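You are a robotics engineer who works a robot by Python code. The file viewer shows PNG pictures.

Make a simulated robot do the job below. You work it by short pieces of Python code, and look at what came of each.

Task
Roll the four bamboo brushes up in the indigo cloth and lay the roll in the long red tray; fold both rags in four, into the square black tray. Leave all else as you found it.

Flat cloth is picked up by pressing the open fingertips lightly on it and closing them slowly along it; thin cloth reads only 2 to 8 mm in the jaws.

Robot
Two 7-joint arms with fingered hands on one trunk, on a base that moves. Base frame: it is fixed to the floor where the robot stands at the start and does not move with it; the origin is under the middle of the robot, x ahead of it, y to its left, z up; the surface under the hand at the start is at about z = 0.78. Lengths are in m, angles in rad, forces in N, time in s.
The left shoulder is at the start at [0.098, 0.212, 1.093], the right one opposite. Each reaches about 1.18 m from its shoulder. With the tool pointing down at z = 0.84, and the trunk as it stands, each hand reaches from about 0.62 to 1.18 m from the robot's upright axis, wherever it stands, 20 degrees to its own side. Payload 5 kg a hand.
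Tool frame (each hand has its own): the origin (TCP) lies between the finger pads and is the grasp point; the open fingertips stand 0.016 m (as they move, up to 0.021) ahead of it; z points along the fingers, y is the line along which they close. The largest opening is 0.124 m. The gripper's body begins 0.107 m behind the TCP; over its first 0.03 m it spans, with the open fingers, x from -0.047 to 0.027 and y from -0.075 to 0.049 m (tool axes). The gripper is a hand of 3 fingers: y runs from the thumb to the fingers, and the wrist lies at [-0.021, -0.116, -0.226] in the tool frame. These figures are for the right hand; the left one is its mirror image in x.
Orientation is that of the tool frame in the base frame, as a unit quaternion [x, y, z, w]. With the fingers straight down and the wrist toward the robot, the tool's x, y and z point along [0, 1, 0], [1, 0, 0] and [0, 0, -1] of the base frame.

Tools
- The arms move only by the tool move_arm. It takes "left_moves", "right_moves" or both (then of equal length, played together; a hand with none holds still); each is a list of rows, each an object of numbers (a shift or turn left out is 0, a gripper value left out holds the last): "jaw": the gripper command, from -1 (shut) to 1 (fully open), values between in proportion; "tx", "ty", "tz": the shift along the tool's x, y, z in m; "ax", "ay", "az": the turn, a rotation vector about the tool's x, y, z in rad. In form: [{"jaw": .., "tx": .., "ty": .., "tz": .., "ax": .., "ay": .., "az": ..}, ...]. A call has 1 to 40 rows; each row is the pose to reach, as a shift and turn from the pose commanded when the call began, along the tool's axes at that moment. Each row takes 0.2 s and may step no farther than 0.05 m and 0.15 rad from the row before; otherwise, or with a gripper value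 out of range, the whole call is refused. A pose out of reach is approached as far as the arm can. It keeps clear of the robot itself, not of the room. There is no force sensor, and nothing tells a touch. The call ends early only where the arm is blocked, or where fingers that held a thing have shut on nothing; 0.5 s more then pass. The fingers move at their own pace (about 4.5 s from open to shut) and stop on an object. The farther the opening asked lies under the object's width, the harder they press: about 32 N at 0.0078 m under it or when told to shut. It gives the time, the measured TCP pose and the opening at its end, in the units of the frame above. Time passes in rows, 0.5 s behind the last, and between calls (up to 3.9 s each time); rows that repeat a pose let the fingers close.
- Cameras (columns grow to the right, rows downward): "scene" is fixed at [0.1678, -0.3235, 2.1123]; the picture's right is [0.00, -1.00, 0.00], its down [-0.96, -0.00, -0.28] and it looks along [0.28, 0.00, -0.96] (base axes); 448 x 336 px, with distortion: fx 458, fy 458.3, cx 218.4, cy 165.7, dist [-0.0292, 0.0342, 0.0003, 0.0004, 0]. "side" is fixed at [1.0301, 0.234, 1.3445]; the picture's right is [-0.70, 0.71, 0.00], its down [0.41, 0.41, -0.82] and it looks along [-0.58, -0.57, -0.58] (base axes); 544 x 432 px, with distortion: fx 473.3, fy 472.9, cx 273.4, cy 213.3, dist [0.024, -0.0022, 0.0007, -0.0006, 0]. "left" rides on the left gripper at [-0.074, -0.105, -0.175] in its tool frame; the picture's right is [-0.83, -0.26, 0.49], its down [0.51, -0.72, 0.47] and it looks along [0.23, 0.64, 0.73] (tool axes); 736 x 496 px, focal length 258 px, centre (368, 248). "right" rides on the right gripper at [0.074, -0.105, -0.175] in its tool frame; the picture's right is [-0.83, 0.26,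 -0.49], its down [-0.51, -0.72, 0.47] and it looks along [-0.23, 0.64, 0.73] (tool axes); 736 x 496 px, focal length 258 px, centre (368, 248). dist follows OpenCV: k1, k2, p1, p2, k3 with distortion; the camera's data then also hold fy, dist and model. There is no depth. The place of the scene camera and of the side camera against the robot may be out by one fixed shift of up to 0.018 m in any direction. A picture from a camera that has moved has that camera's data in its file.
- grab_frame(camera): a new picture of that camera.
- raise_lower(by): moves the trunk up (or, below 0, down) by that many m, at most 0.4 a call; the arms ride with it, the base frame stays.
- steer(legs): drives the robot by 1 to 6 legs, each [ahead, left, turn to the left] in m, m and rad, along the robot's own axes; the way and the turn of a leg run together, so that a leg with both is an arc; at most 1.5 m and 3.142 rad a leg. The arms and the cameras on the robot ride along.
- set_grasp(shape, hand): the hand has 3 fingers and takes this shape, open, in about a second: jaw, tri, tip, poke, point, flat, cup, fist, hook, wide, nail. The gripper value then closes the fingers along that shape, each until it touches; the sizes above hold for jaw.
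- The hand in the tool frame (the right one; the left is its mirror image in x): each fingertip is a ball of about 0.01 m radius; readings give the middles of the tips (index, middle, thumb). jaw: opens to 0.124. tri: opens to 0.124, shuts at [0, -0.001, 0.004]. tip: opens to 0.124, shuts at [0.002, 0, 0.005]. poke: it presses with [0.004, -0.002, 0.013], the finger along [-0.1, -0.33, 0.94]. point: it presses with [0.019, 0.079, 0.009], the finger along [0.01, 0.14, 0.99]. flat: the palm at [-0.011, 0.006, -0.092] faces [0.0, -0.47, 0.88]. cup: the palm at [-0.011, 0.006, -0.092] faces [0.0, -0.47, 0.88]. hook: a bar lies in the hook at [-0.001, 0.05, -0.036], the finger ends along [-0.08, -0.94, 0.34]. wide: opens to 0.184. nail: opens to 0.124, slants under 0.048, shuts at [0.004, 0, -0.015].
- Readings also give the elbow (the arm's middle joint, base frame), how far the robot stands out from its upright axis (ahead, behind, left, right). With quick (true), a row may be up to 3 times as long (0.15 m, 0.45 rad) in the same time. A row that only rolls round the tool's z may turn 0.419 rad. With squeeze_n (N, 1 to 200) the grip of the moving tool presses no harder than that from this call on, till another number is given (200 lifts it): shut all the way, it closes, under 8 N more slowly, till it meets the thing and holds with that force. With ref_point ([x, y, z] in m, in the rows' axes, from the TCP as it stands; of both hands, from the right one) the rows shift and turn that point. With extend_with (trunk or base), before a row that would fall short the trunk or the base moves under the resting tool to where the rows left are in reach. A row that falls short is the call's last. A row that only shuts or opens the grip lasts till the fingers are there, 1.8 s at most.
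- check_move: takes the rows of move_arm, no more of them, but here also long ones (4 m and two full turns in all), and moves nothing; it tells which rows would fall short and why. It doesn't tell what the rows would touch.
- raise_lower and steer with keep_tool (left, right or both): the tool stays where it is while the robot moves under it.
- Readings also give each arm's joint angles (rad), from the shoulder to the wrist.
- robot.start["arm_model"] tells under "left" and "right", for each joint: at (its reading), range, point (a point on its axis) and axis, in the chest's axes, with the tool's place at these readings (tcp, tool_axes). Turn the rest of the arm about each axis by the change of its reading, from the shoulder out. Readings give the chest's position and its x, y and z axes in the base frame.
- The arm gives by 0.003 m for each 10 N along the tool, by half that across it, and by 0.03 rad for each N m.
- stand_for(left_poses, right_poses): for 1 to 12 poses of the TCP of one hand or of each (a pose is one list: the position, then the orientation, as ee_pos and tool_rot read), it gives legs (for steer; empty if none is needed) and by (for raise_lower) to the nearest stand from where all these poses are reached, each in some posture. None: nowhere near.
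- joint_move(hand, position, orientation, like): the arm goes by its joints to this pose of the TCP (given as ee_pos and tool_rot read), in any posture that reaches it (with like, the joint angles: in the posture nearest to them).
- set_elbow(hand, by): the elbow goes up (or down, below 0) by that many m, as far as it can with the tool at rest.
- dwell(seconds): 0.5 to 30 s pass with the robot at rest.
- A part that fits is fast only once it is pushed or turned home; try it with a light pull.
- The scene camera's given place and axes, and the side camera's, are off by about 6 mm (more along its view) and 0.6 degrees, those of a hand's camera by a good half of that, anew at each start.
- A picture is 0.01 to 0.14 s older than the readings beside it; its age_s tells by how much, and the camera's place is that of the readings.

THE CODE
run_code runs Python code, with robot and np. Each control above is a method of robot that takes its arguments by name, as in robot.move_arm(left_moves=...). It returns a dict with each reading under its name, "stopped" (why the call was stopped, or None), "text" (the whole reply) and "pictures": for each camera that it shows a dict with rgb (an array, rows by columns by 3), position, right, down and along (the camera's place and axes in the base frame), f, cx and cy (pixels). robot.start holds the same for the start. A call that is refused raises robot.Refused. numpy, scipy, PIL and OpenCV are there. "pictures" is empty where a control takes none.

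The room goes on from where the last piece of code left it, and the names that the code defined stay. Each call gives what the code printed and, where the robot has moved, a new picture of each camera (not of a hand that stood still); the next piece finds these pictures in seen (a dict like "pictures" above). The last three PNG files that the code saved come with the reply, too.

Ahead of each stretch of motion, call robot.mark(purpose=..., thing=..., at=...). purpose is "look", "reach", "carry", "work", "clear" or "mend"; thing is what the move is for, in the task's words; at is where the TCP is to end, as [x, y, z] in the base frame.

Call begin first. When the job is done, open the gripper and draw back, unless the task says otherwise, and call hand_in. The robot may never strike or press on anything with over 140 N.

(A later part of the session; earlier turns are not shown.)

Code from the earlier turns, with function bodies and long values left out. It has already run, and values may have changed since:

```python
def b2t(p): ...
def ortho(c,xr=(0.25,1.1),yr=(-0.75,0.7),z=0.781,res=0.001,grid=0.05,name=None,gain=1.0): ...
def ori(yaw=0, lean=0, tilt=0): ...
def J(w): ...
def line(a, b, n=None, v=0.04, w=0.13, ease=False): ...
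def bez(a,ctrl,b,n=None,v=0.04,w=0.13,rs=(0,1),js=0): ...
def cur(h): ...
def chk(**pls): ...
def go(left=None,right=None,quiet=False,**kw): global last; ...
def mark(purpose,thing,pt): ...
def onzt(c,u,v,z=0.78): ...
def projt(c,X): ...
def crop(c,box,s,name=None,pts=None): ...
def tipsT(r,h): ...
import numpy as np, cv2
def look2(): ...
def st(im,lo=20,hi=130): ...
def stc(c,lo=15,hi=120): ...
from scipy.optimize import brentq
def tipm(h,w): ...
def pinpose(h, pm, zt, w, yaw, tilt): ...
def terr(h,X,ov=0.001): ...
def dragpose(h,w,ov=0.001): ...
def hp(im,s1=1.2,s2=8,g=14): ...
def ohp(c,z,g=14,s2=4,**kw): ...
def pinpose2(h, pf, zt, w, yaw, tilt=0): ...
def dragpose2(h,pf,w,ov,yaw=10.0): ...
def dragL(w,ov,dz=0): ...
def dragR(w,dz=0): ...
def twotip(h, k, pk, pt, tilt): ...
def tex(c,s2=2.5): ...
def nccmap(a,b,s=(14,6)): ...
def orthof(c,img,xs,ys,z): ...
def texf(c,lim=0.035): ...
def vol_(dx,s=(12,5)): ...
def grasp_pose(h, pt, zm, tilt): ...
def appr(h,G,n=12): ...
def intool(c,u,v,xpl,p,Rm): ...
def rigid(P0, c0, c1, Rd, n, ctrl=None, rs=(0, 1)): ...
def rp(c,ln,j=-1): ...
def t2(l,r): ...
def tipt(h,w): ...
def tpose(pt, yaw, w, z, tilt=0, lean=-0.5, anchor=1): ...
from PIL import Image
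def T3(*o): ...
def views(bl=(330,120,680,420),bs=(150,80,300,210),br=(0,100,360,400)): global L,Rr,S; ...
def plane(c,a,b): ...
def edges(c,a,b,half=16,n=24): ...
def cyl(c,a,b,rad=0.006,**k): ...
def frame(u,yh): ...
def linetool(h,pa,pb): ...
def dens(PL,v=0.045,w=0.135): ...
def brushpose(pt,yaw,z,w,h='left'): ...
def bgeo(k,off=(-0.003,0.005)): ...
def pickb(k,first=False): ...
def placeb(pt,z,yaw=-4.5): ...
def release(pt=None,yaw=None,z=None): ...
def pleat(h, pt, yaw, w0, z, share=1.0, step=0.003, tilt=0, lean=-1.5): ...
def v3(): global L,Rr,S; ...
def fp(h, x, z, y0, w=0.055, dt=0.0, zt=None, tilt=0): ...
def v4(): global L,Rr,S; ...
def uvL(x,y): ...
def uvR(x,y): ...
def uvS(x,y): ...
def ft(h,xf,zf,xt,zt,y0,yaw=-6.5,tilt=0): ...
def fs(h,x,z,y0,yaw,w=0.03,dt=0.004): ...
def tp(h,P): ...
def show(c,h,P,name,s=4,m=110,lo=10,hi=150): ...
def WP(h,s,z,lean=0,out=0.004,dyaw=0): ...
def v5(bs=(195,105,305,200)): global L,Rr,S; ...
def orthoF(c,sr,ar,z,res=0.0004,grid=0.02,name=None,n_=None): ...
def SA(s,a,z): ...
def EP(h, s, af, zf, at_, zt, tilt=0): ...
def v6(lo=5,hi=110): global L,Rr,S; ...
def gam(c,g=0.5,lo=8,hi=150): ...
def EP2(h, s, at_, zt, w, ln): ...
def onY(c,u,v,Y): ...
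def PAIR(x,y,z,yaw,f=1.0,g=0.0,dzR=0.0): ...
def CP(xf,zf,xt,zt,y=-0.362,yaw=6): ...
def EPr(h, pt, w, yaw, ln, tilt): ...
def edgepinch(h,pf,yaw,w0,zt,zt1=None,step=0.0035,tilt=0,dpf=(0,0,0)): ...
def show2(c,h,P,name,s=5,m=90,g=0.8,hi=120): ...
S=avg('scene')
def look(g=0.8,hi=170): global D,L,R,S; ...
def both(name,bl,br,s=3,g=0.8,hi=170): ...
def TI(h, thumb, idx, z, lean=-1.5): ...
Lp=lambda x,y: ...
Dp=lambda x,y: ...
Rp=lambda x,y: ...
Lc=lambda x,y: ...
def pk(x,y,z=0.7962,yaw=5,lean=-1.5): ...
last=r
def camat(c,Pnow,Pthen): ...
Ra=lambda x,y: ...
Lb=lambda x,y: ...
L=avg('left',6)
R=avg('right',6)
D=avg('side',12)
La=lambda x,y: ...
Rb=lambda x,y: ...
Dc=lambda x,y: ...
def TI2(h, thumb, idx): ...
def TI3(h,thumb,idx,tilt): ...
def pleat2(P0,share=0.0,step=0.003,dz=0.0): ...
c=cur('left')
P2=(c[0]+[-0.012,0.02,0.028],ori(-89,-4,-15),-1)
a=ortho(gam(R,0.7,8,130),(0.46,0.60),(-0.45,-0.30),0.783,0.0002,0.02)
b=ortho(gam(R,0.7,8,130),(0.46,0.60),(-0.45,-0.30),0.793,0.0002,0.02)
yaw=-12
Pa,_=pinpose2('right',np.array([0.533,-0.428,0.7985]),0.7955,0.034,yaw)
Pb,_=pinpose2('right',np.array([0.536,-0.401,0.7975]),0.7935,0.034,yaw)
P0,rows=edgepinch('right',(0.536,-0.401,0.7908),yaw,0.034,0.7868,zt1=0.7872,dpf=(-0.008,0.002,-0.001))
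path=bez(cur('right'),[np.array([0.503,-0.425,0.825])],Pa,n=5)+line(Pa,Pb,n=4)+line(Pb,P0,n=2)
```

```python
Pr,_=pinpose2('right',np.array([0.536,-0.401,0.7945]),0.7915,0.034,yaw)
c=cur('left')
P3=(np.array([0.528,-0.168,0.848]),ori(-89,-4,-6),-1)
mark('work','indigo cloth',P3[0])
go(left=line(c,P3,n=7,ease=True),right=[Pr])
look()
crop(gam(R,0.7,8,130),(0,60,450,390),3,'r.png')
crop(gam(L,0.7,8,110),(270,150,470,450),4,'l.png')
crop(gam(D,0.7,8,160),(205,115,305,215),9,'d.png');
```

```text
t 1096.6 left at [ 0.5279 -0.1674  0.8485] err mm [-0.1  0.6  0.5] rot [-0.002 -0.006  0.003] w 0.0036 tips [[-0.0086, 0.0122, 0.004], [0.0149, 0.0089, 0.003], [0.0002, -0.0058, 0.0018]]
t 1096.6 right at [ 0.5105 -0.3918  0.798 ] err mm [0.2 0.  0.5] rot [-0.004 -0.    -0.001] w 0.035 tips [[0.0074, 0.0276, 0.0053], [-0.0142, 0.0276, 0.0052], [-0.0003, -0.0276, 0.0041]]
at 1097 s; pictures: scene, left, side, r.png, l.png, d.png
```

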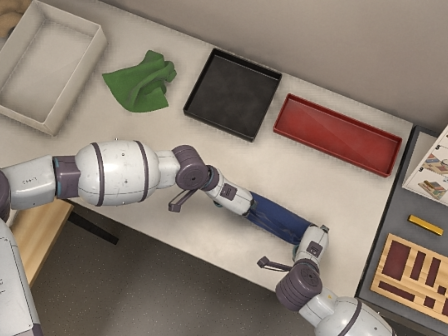

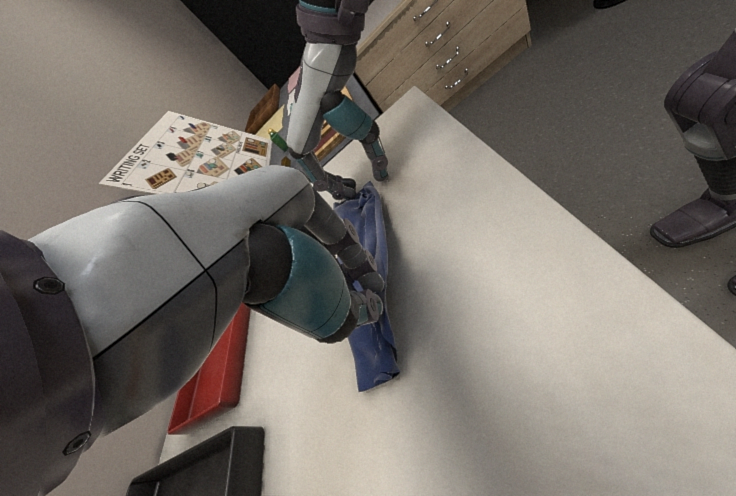

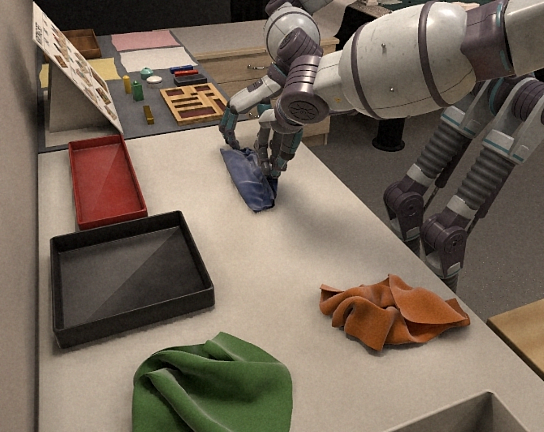

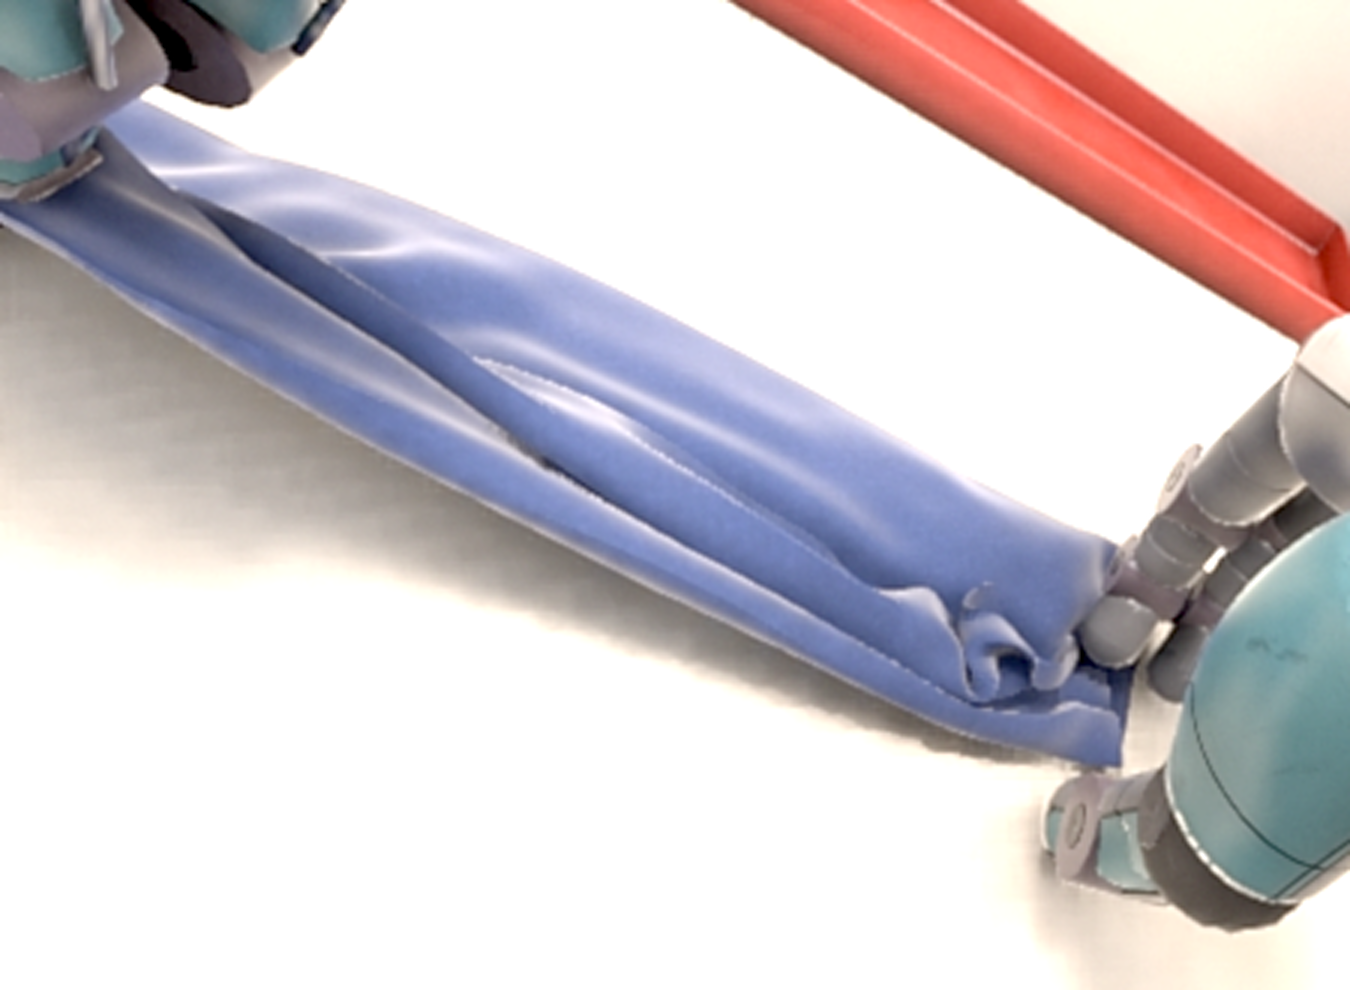

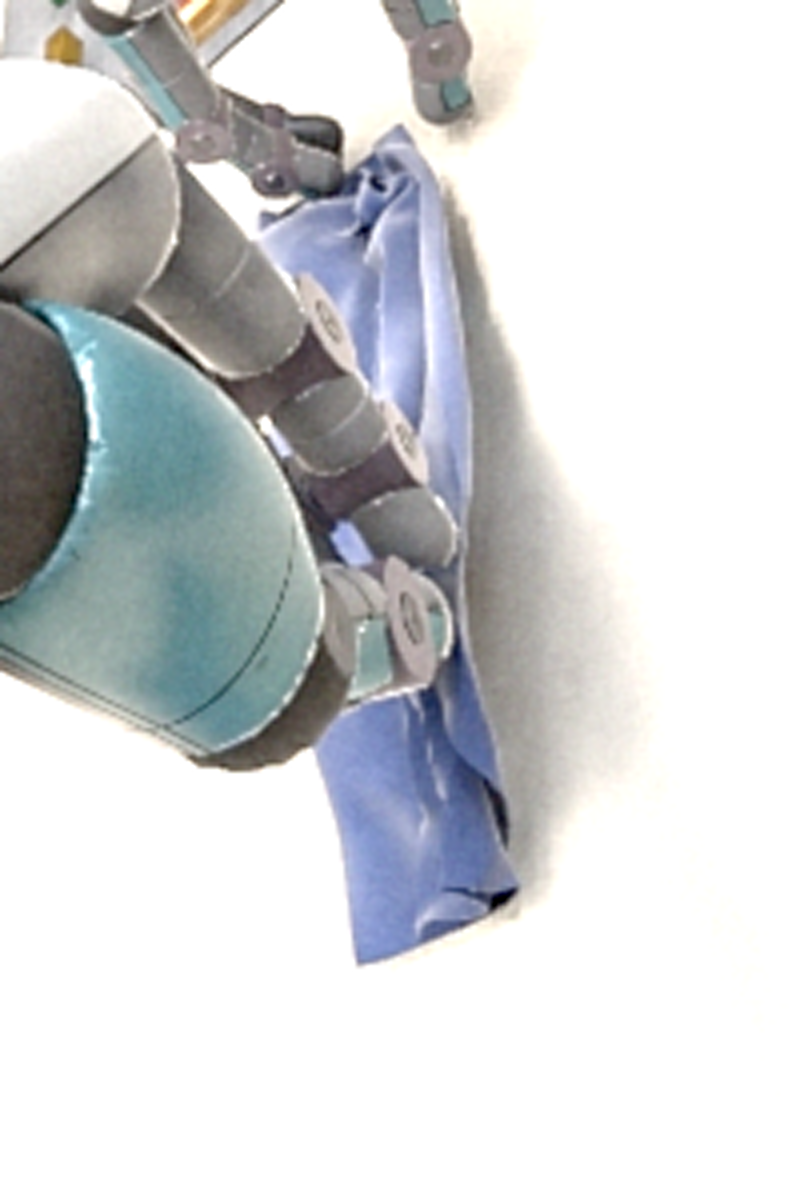

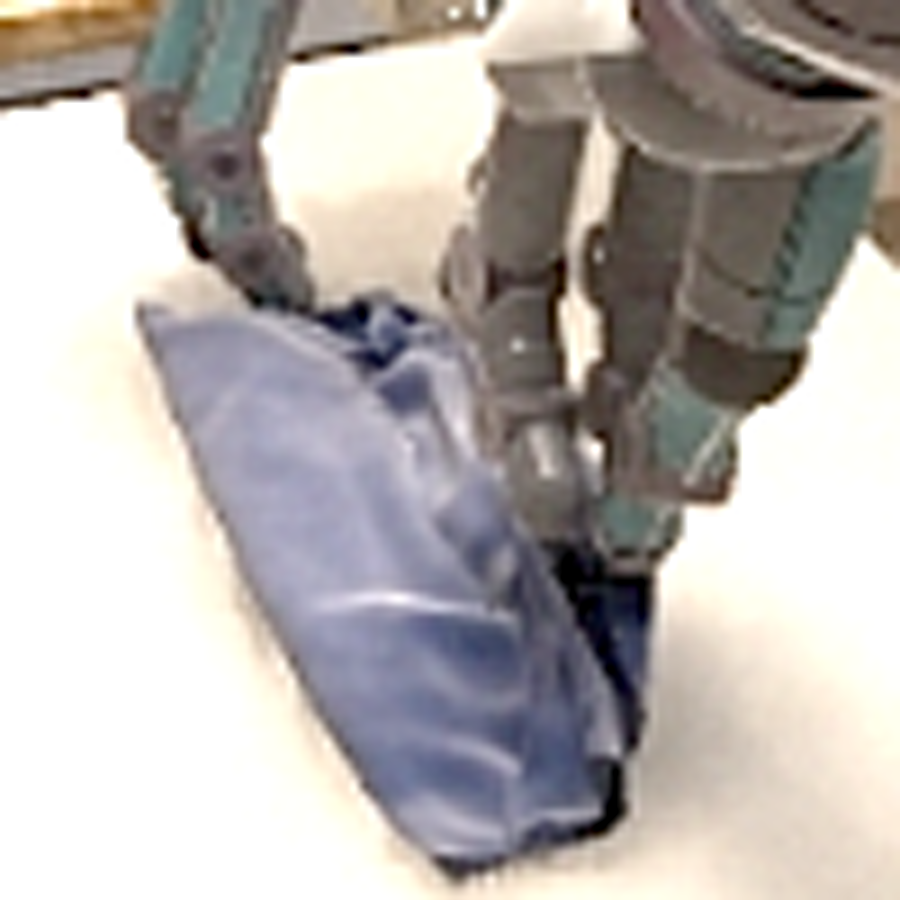

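```python
def edgepts(c,pts): return [c['position']+ (np.array(c['along'])+np.array(c['right'])*(u-c['cx'])/c['f']+np.array(c['down'])*(v-c['cy'])/c['f']) for u,v in pts]
Rp=[(x/3,60+y/3) for x,y in [(130,303),(300,408),(500,512),(700,612),(850,682),(950,728),(1040,752),(1115,768)]]
Lp=np.array([(270+x/4,150+y/4) for x,y in [(405,125),(420,145),(437,180),(445,230),(457,280),(466,350),(470,450),(468,540)]])
for u,v in Rp:
    best=None
    for z in np.arange(0.775,0.85,0.0005):
        X=onzt(R,u,v,z);q=projt(L,X)[0];e=q[0]-np.interp(q[1],Lp[:,1],Lp[:,0])
        if best is None or abs(e)<best[0]: best=(abs(e),X)
    print(best[1].round(4),round(best[0],2))
print(b2t(R['position']),b2t(L['position']))
print(T3((R,1118/3,60+765/3),(L,270+403/4,150+124/4)))
```

```text
[ 0.513  -0.1934  0.8225] 0.01
[ 0.506  -0.2186  0.8205] 0.02
[ 0.5099 -0.2455  0.803 ] 0.0
[ 0.4953 -0.2866  0.8145] 0.02
[ 0.4991 -0.3206  0.798 ] 0.0
[ 0.4966 -0.3469  0.795 ] 0.04
[ 0.498  -0.3722  0.7935] 0.0
[ 0.5029 -0.3985  0.7875] 0.58
[ 0.4104 -0.2945  0.9632] [ 0.4329 -0.053   1.0048]
(array([ 0.5033, -0.399 ,  0.7876]), [0.0007, 0.0007])
at 1097 s; pictures: none, as the robot has not moved
```

```python
def IP(h,idx,zt,w,yaw,tilt=0):
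    # index tip centre at idx, thumb centre at height zt
    idx=np.array(idx,float);t=tipm(h,w)
    ln=brentq(lambda ln:(idx+ori(yaw,ln,tilt)@(t[2]-t[0]))[2]-zt,-50,50);Rm=ori(yaw,ln,tilt)
    return (idx-Rm@t[0],Rm,J(w))
Pr1=IP('right',(0.538,-0.391,0.801),0.7935,0.046,-42)
print(tp('right',Pr1))
c=cur('left')
P4=(np.array([0.536,-0.166,0.860]),ori(-89,-18,0),-1)
pr=[IP('right',(0.538,-0.389-0.002*s,0.7945+0.0065*min(1,2.5*s)),0.7915+0.002*min(1,3*s),0.034+0.012*min(1,1.5*s),-12-30*s*s*(3-2*s)) for s in np.linspace(0,1,9)[1:]]
pl=line(c,P4,n=6,ease=True)
chk(left=pl,right=pr)
mark('reach','indigo cloth',Pr1[0])
go(left=pl,right=pr)
look()
crop(gam(R,0.7,8,130),(100,60,500,400),3,'r.png')
crop(gam(L,0.7,8,110),(270,150,470,450),4,'l.png')
crop(gam(D,0.7,8,160),(205,115,305,215),9,'d.png');
```

```text
[[ 0.538  -0.391   0.801 ]
 [ 0.5214 -0.4101  0.8011]
 [ 0.4829 -0.3535  0.7935]]
CHECK every row is in reach
left fingertips at the last pose, as now bent (base frame): [[0.411, -0.375, 0.86], [0.434, -0.382, 0.86], [0.426, -0.362, 0.856]]
right fingertips at the last pose, as now bent (base frame): [[0.332, -0.569, 0.8], [0.312, -0.579, 0.8], [0.303, -0.523, 0.794]]
t 1099.2 left at [ 0.5359 -0.1656  0.8599] err mm [-0.1  0.4 -0.1] rot [-0.001  0.001  0.002] w 0.0036 tips [[-0.0086, 0.0122, 0.004], [0.0149, 0.0089, 0.003], [-0.001, -0.0049, 0.0018]]
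t 1099.2 right at [ 0.5081 -0.3756  0.8014] err mm [ 0.5  0.1 -0.3] rot [-0.003 -0.    -0.003] w 0.0454 tips [[0.0081, 0.0314, 0.0054], [-0.0156, 0.0321, 0.0053], [-0.0003, -0.0342, 0.0036]]
at 1099 s; pictures: scene, right, left, side, r.png, l.png, d.png
```

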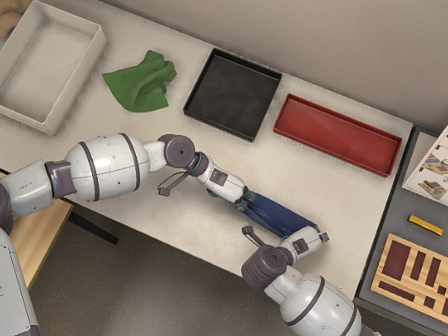

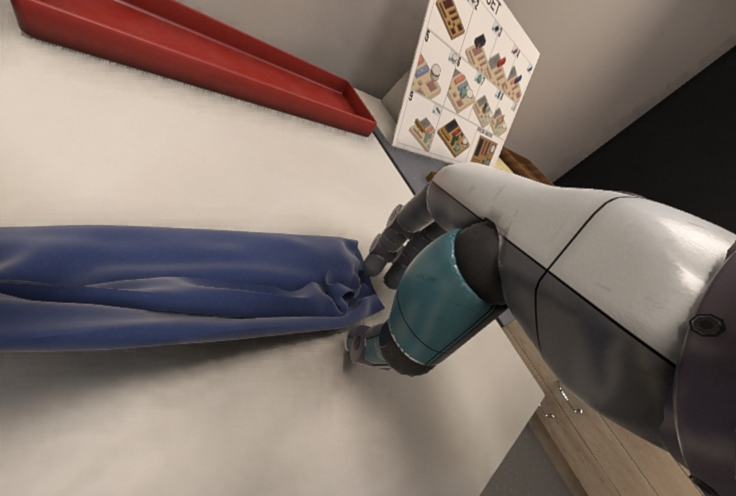

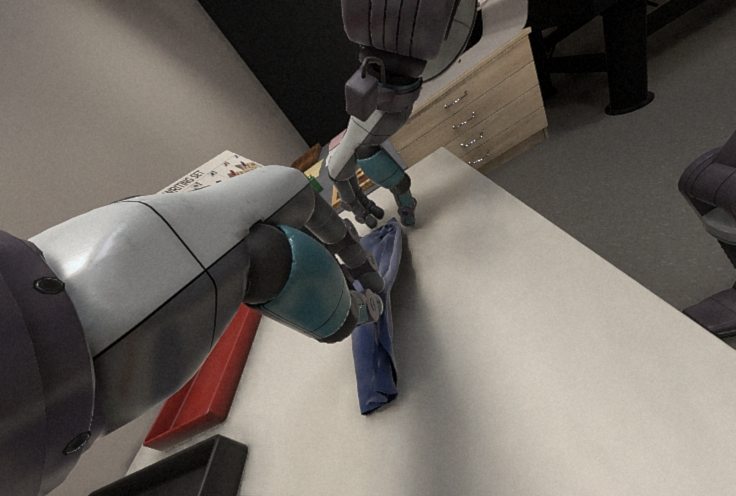

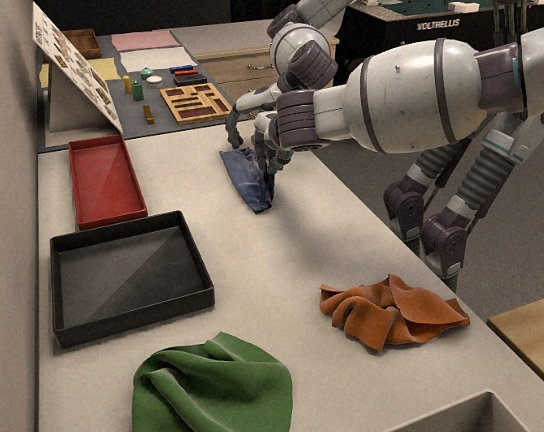

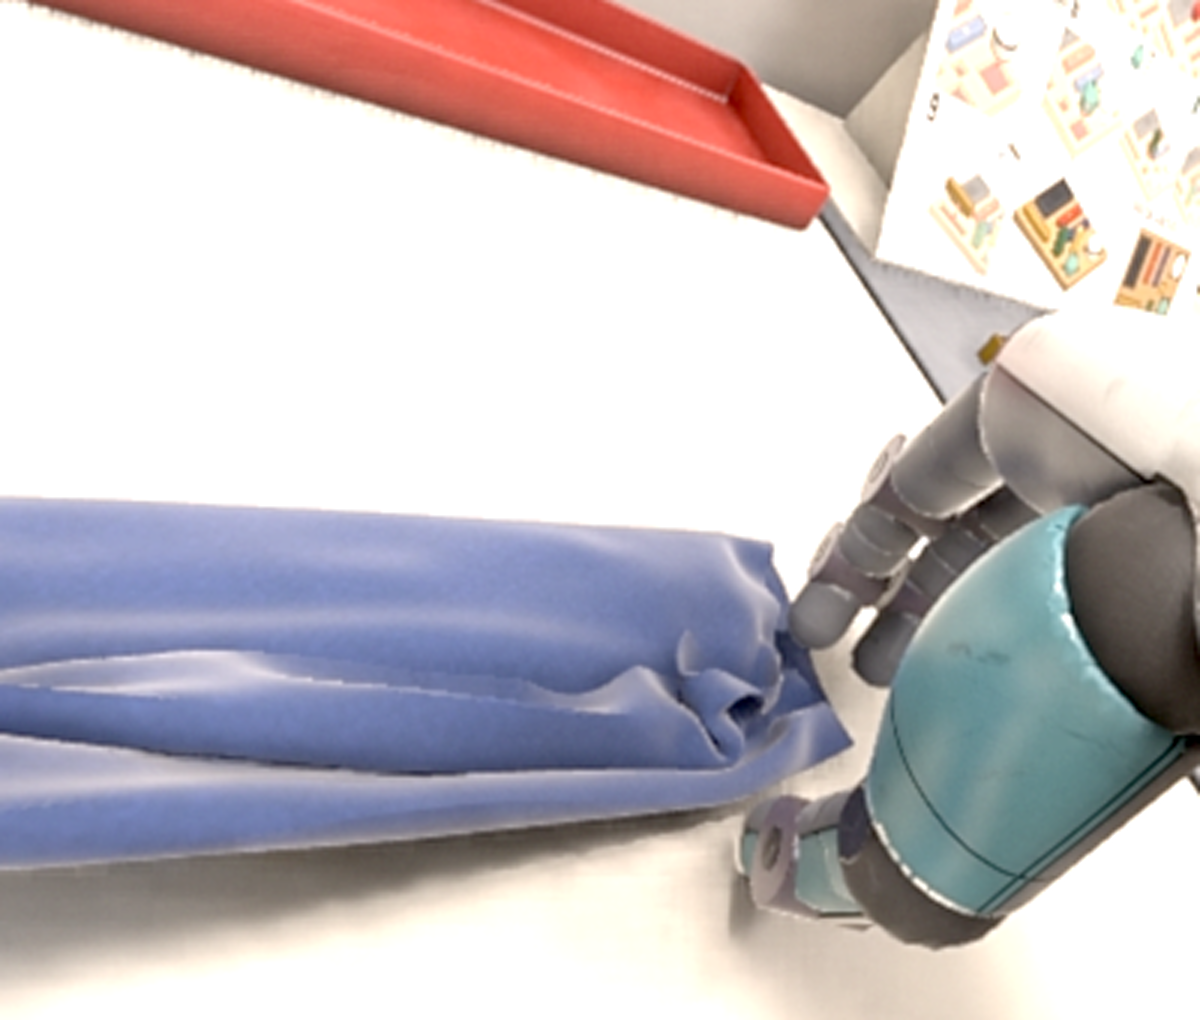

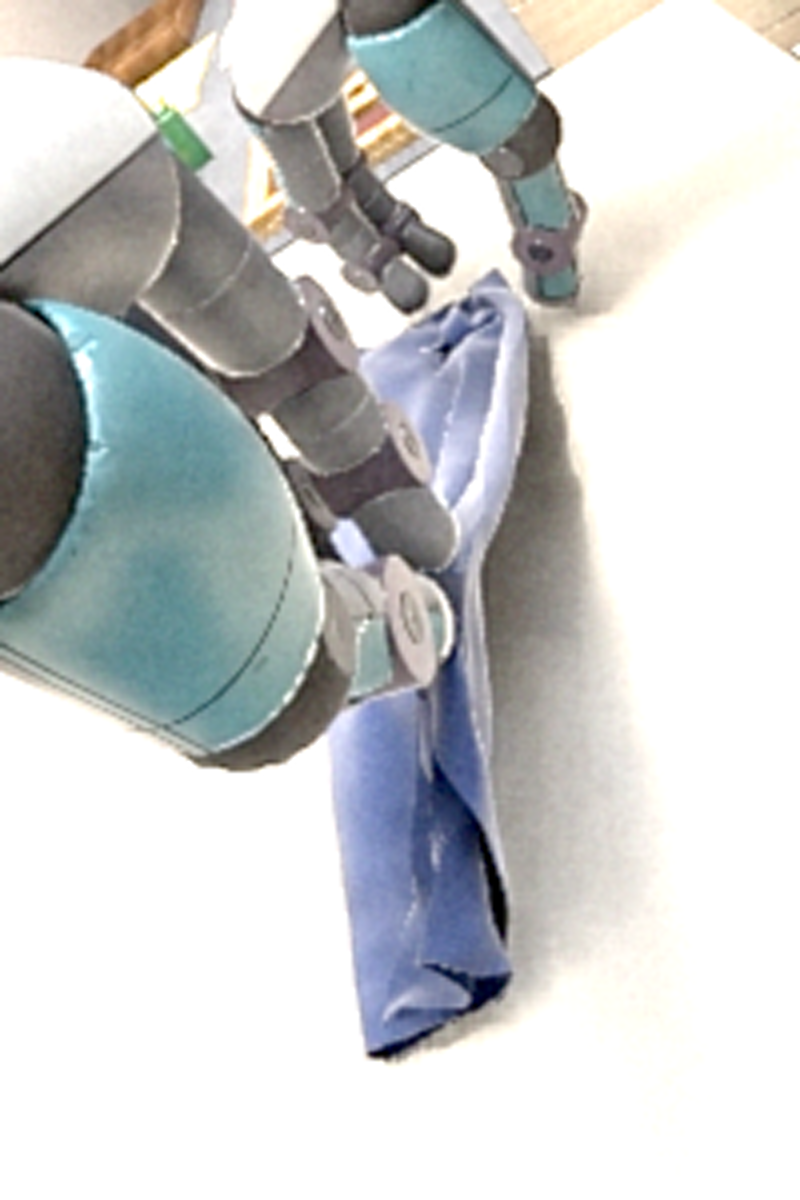

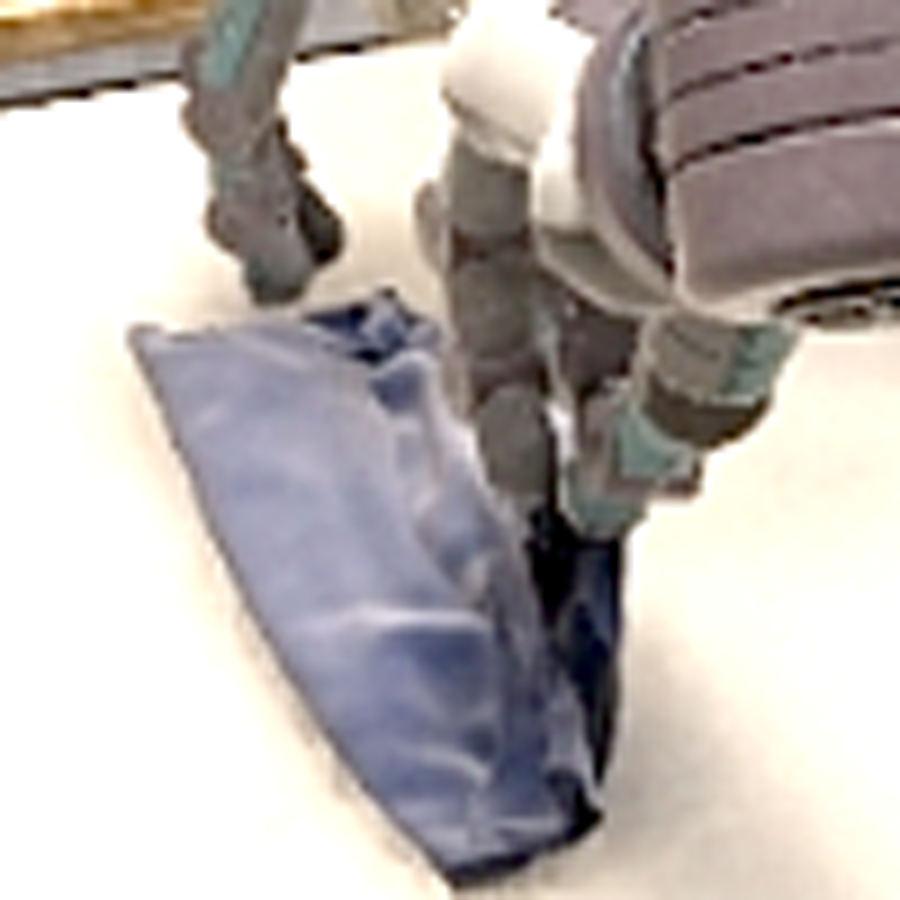

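```python
Rp=[(100+x/3,60+y/3) for x,y in [(200,858),(400,840),(500,831),(600,820),(700,806),(750,793),(800,770),(850,745)]]
Lp=np.array([(270+x/4,150+y/4) for x,y in [(497,268),(512,288),(526,315),(529,345),(528,400),(522,445),(508,500),(488,545)]])
for u,v in Rp:
    best=None
    for z in np.arange(0.775,0.85,0.0005):
        X=onzt(R,u,v,z);q=projt(L,X)[0];e=q[0]-np.interp(q[1],Lp[:,1],Lp[:,0])
        if best is None or abs(e)<best[0]: best=(abs(e),X)
    print(best[1].round(4),round(best[0],2))
print(b2t(R['position']),b2t(L['position']))
print(T3((R,100+851/3,60+744/3),(L,270+497/4,150+268/4)))
a=ortho(gam(R,0.7,8,130),(0.46,0.60),(-0.43,-0.28),0.787,0.0002,0.02)
b=ortho(gam(R,0.7,8,130),(0.46,0.60),(-0.43,-0.28),0.80,0.0002,0.02)
Image.fromarray(np.hstack([a,b])).save('r.png')
ortho(gam(S,0.7,8,200),(0.42,0.68),(-0.47,-0.10),0.79,0.0004,0.02,'s.png');
```

```text
[ 0.5079 -0.2417  0.818 ] 0.01
[ 0.5052 -0.2693  0.809 ] 0.02
[ 0.5027 -0.2869  0.8055] 0.01
[ 0.5    -0.3084  0.8015] 0.03
[ 0.4867 -0.3039  0.8475] 0.03
[ 0.4874 -0.3182  0.8415] 0.03
[ 0.5011 -0.3781  0.7835] 0.01
[ 0.5015 -0.3912  0.793 ] 0.0
[ 0.4632 -0.2352  0.9594] [ 0.4593 -0.0128  0.9919]
(array([ 0.5031, -0.3965,  0.788 ]), [0.0003, 0.0003])
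at 1099 s; pictures: r.png, s.png
```

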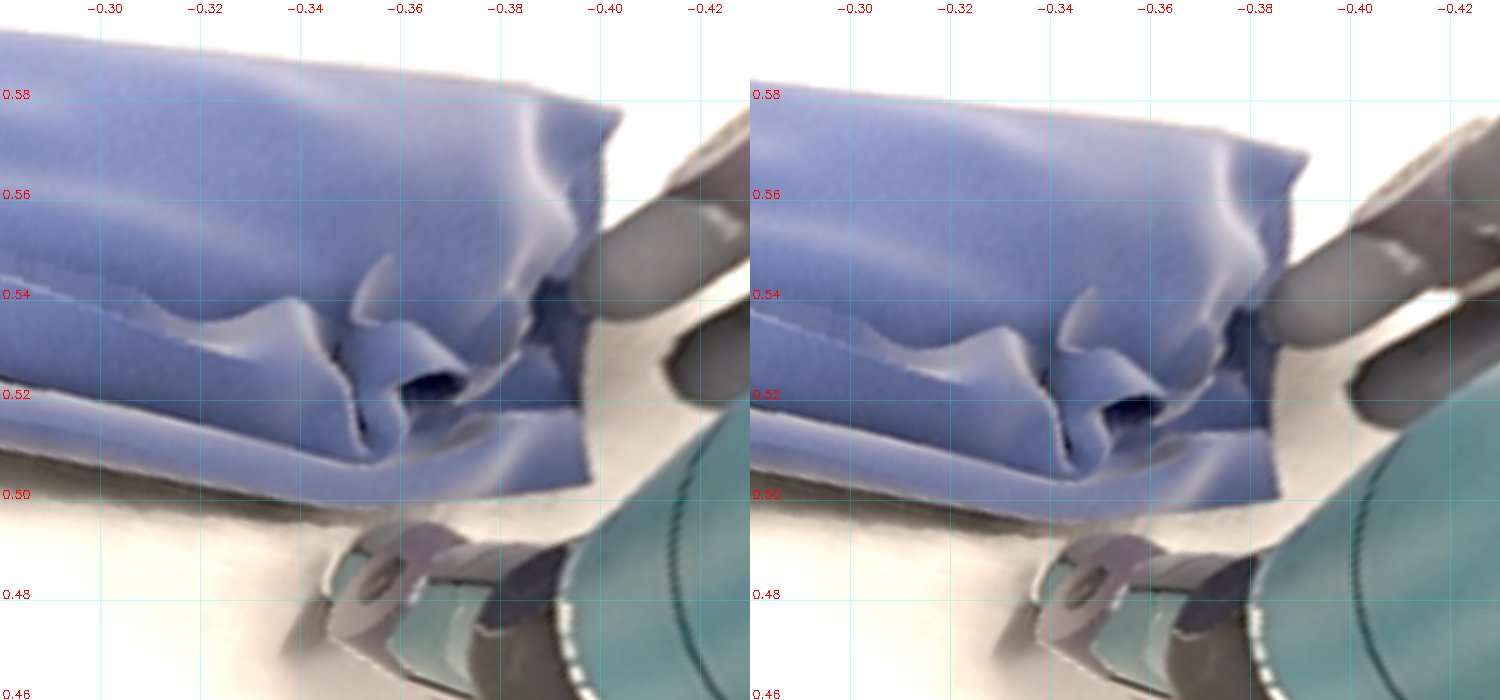

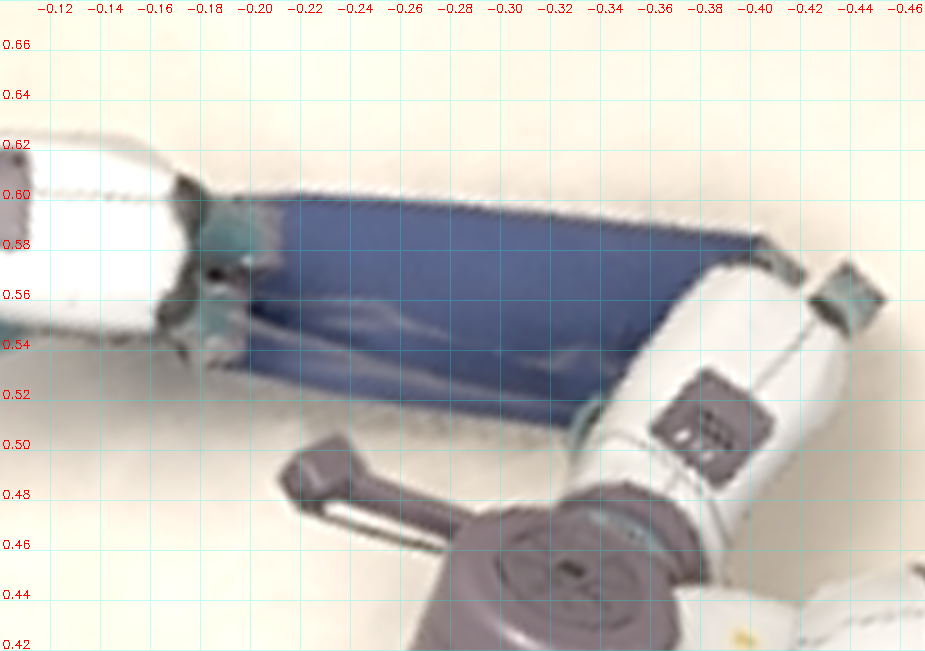

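```python
def TP(h,th,zi,w,yaw,tilt=0):
    # thumb tip centre at th, index centre at height zi
    th=np.array(th,float);t=tipm(h,w)
    ln=brentq(lambda ln:(th+ori(yaw,ln,tilt)@(t[0]-t[2]))[2]-zi,-60,60)
    return EPr(h,th,w,yaw,ln,tilt)
from scipy.interpolate import PchipInterpolator as PC
def keys(h,K,n,f=TP):
    K=np.array(K,float);s=PC(K[:,0],K[:,1:]);out=[]
    for t in np.linspace(K[0,0],K[-1,0],n+1)[1:]:
        v=s(t);out.append(f(h,v[:3],*v[3:]))
    return out
K=[(0,0.483,-0.3535,0.7935,0.801,0.046,-42),
   (2,0.481,-0.345,0.7935,0.815,0.046,-42),
   (5,0.487,-0.308,0.7928,0.820,0.046,-44),
   (8,0.512,-0.310,0.7925,0.820,0.046,-46),
   (14,0.513,-0.368,0.7925,0.818,0.046,-46)]
pr=keys('right',K,16)
for p in pr[::3]: print(tp('right',p).round(3).tolist())
chk(right=pr)
mark('reach','indigo cloth',pr[-1][0])
go(right=pr)
look()
crop(gam(R,0.7,8,130),(200,160,500,400),4,'r.png')
crop(gam(L,0.7,8,110),(320,170,450,300),7,'l.png')
crop(gam(D,0.7,8,160),(205,115,305,215),9,'d.png');
```

```text
[[0.536, -0.388, 0.809], [0.519, -0.407, 0.809], [0.482, -0.351, 0.794]]
[[0.534, -0.359, 0.819], [0.517, -0.378, 0.819], [0.483, -0.324, 0.793]]
[[0.546, -0.345, 0.82], [0.528, -0.363, 0.82], [0.496, -0.308, 0.793]]
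[[0.561, -0.349, 0.82], [0.543, -0.367, 0.82], [0.512, -0.312, 0.792]]
[[0.562, -0.37, 0.819], [0.544, -0.388, 0.819], [0.513, -0.332, 0.792]]
[[0.562, -0.406, 0.818], [0.544, -0.424, 0.818], [0.513, -0.368, 0.792]]
CHECK every row is in reach
right fingertips at the last pose, as now bent (base frame): [[0.351, -0.597, 0.818], [0.328, -0.605, 0.818], [0.322, -0.542, 0.793]]
t 1103.1 right at [ 0.534  -0.3897  0.8099] err mm [ 0.4 -0.4  0.4] rot [ 0.001 -0.004 -0.001] w 0.0458 tips [[0.0081, 0.0314, 0.0054], [-0.0156, 0.0321, 0.0053], [-0.0003, -0.0342, 0.0036]]
at 1103 s; pictures: scene, right, side, r.png, l.png, d.png
```

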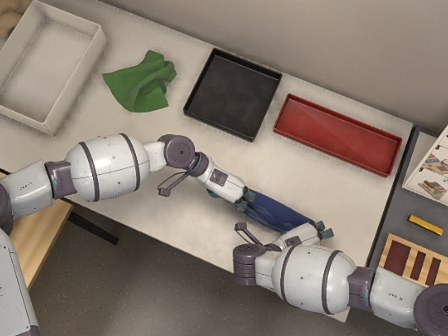

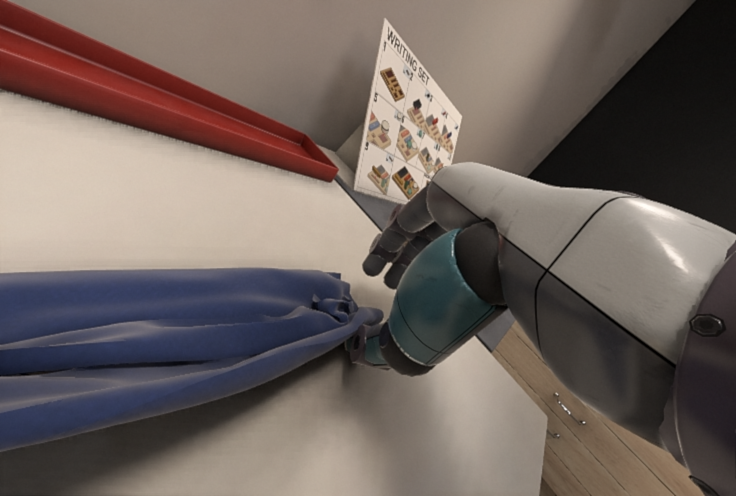

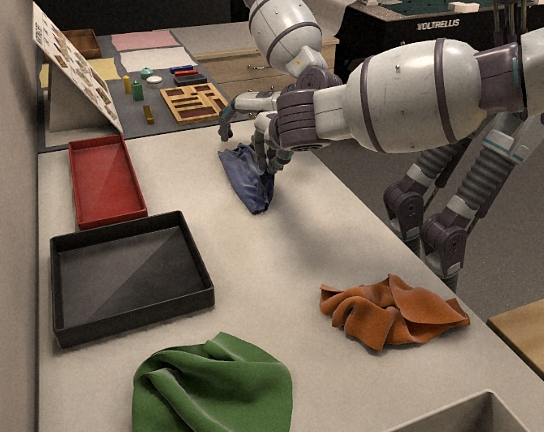

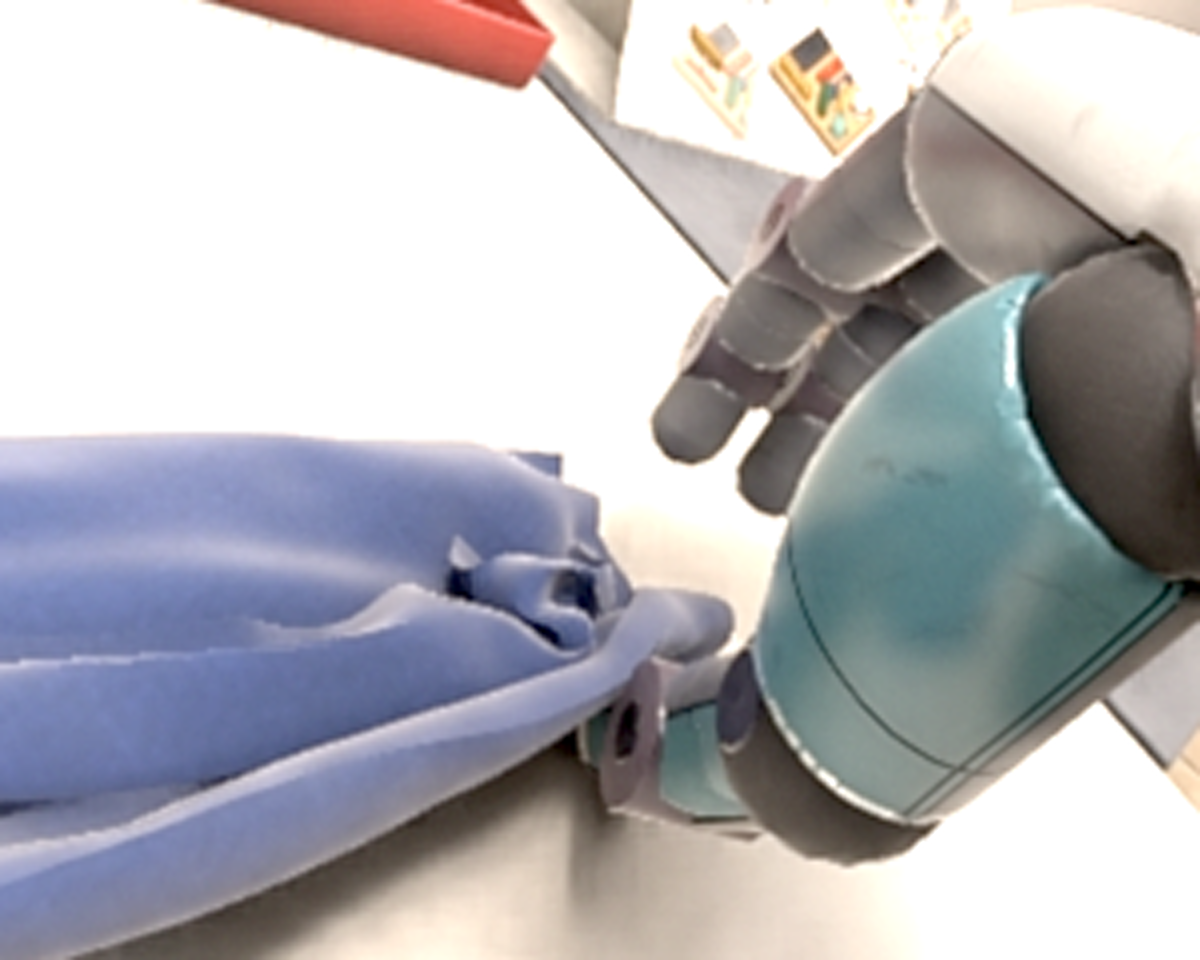

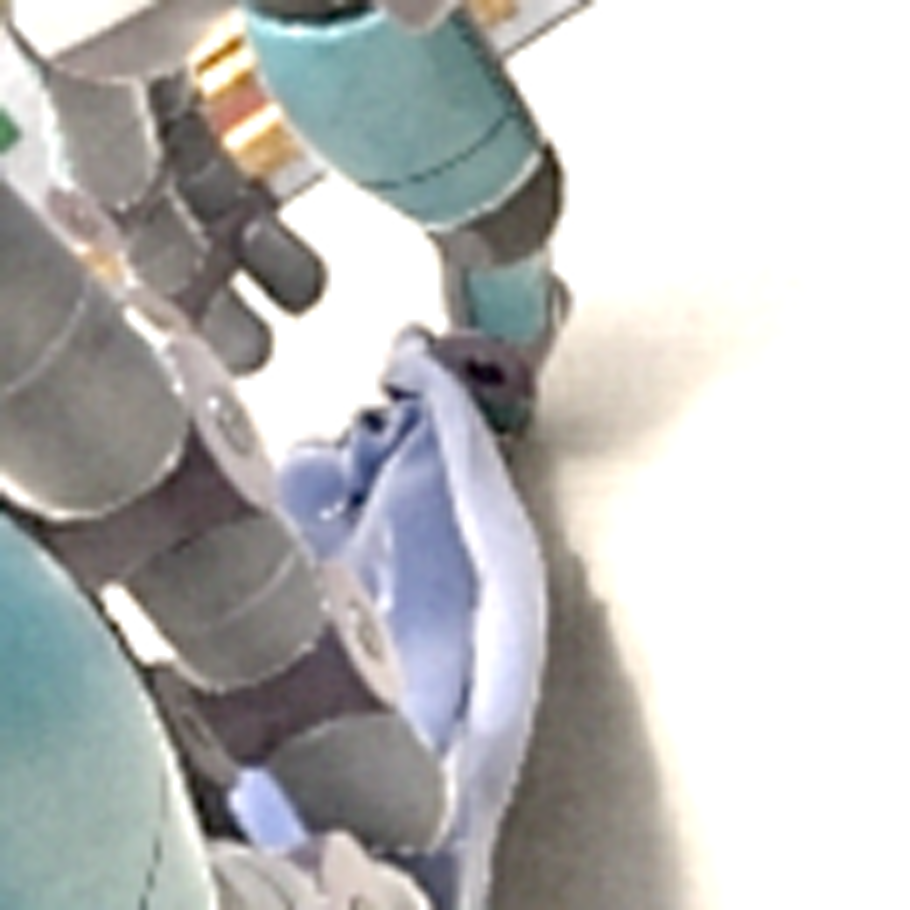

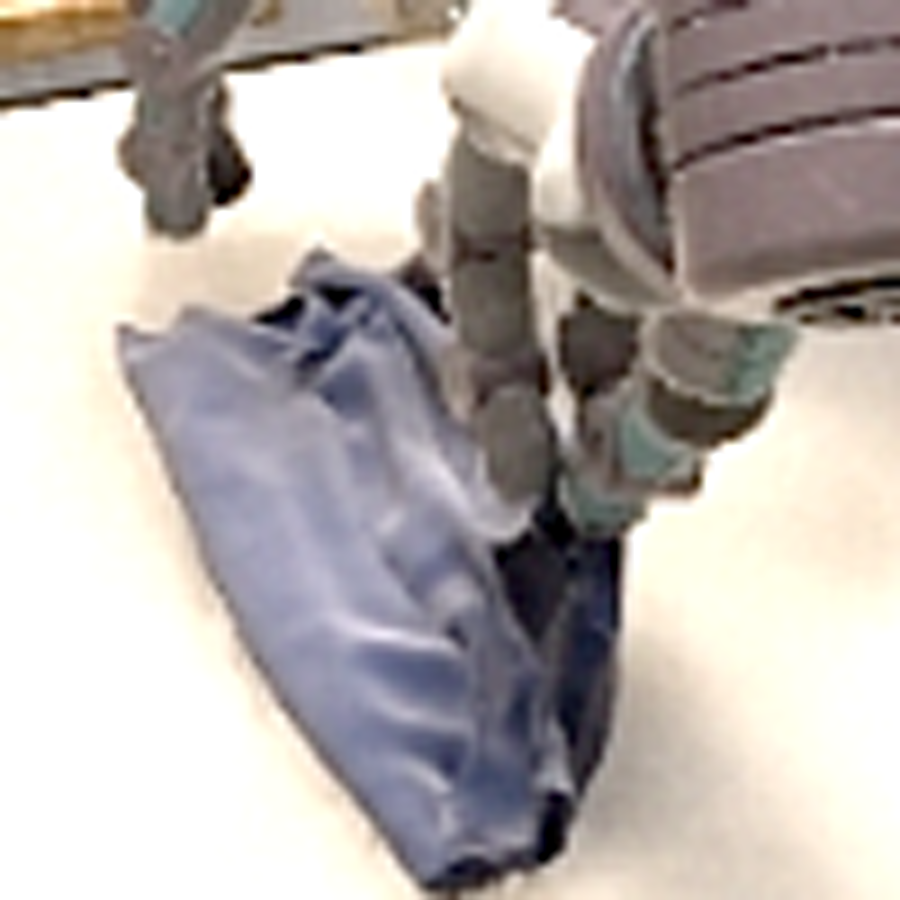

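```python
Dc=lambda x,y:(D,205+x/9-2,115+y/9)
print('foldcorner',T3((R,200+728/4,160+618/4),(L,320+410/7,170+332/7)),T3((R,200+728/4,160+618/4),Dc(318,255)))
print('B tip',T3((R,200+460/4,160+538/4),Dc(290,365)))
print('far corner',T3((R,200+560/4,160+455/4),Dc(120,328)))
print('bump',T3((R,200+598/4,160+495/4),Dc(190,312)))
print('Bcrumple hole',T3((R,200+570/4,160+590/4),(L,320+375/7,170+420/7)))
print(tipsT(last,'right'))
a=ortho(gam(R,0.7,8,130),(0.48,0.62),(-0.43,-0.29),0.79,0.0002,0.02)
b=ortho(gam(R,0.7,8,130),(0.48,0.62),(-0.43,-0.29),0.805,0.0002,0.02)
Image.fromarray(np.hstack([a,b])).save('r.png')
```

```text
foldcorner (array([ 0.5263, -0.4095,  0.7965]), [0.001, 0.001]) (array([ 0.5278, -0.4175,  0.7916]), [0.0009, 0.0009])
B tip (array([ 0.558 , -0.3516,  0.7966]), [0.0003, 0.0003])
far corner (array([ 0.588 , -0.4133,  0.7824]), [0.0007, 0.0007])
bump (array([ 0.5694, -0.4079,  0.7875]), [0.0003, 0.0003])
Bcrumple hole (array([ 0.5349, -0.3548,  0.8101]), [0.0005, 0.0005])
[[ 0.5613 -0.4064  0.8176]
 [ 0.5447 -0.4233  0.8179]
 [ 0.5131 -0.3684  0.7928]]
at 1103 s; pictures: r.png
```

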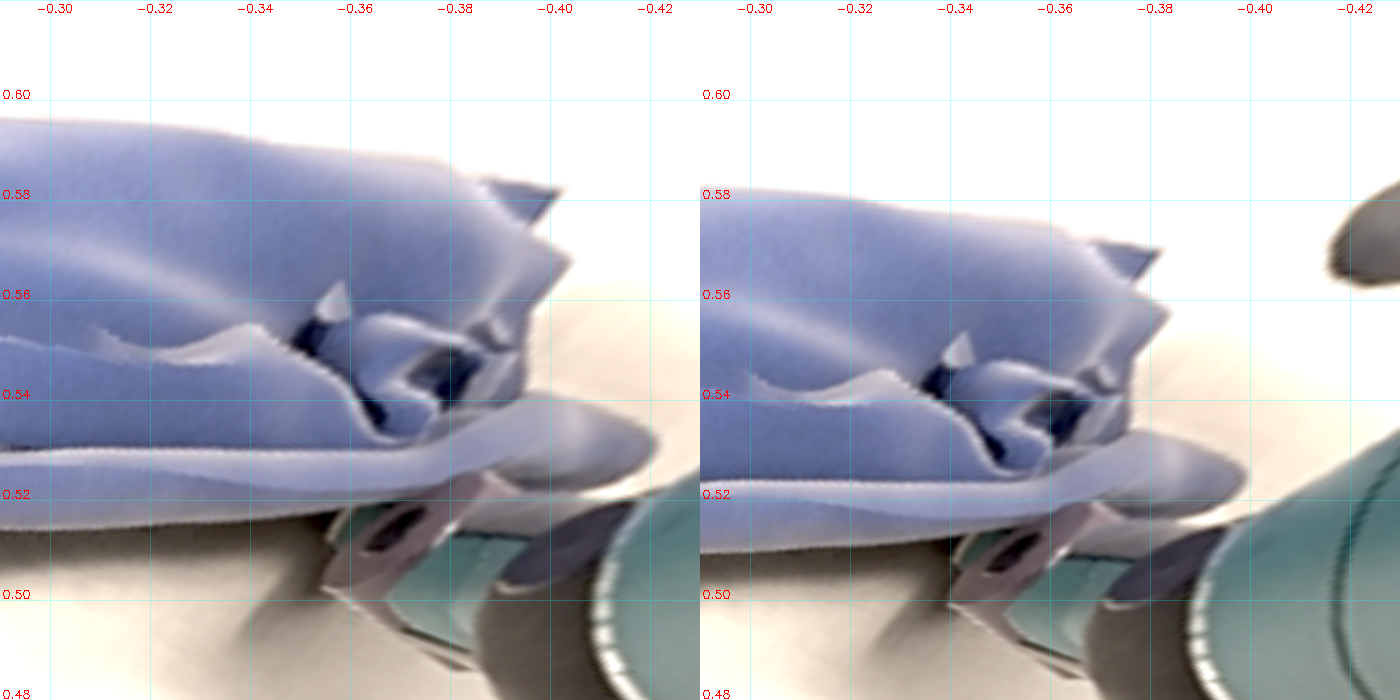

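```python
K=[(0,0.513,-0.368,0.7925,0.818,0.046,-46),
   (5,0.513,-0.378,0.7925,0.803,0.024,-47),
   (11,0.514,-0.386,0.7925,0.797,0.012,-18)]
pr=keys('right',K,11)
for p in pr[::2]: print(tp('right',p).round(3).tolist())
mark('reach','indigo cloth',pr[-1][0])
go(right=pr)
look()
print(tipsT(last,'right'))
crop(gam(R,0.7,8,130),(260,220,460,380),5,'r.png')
crop(gam(L,0.7,8,110),(320,170,450,300),7,'l.png')
crop(gam(D,0.7,8,160),(205,115,305,215),9,'d.png');
```

```text
[[0.559, -0.406, 0.814], [0.541, -0.423, 0.814], [0.513, -0.37, 0.792]]
[[0.553, -0.404, 0.808], [0.535, -0.422, 0.808], [0.513, -0.374, 0.792]]
[[0.549, -0.403, 0.803], [0.531, -0.421, 0.803], [0.513, -0.378, 0.792]]
[[0.547, -0.401, 0.8], [0.531, -0.42, 0.8], [0.513, -0.381, 0.792]]
[[0.548, -0.395, 0.798], [0.534, -0.416, 0.798], [0.514, -0.384, 0.792]]
[[0.547, -0.387, 0.797], [0.54, -0.412, 0.797], [0.514, -0.386, 0.792]]
t 1105.8 right at [ 0.529  -0.3908  0.8   ] err mm [-0.3  0.1  0.7] rot [-0.002  0.003 -0.   ] w 0.0111 tips [[0.009, 0.0108, 0.0031], [-0.0145, 0.0096, 0.0021], [0.0001, -0.0073, 0.0007]]
[[ 0.5424 -0.3857  0.7987]
 [ 0.5339 -0.4076  0.7996]
 [ 0.5223 -0.3885  0.7981]]
at 1106 s; pictures: scene, right, side, r.png, l.png, d.png
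```

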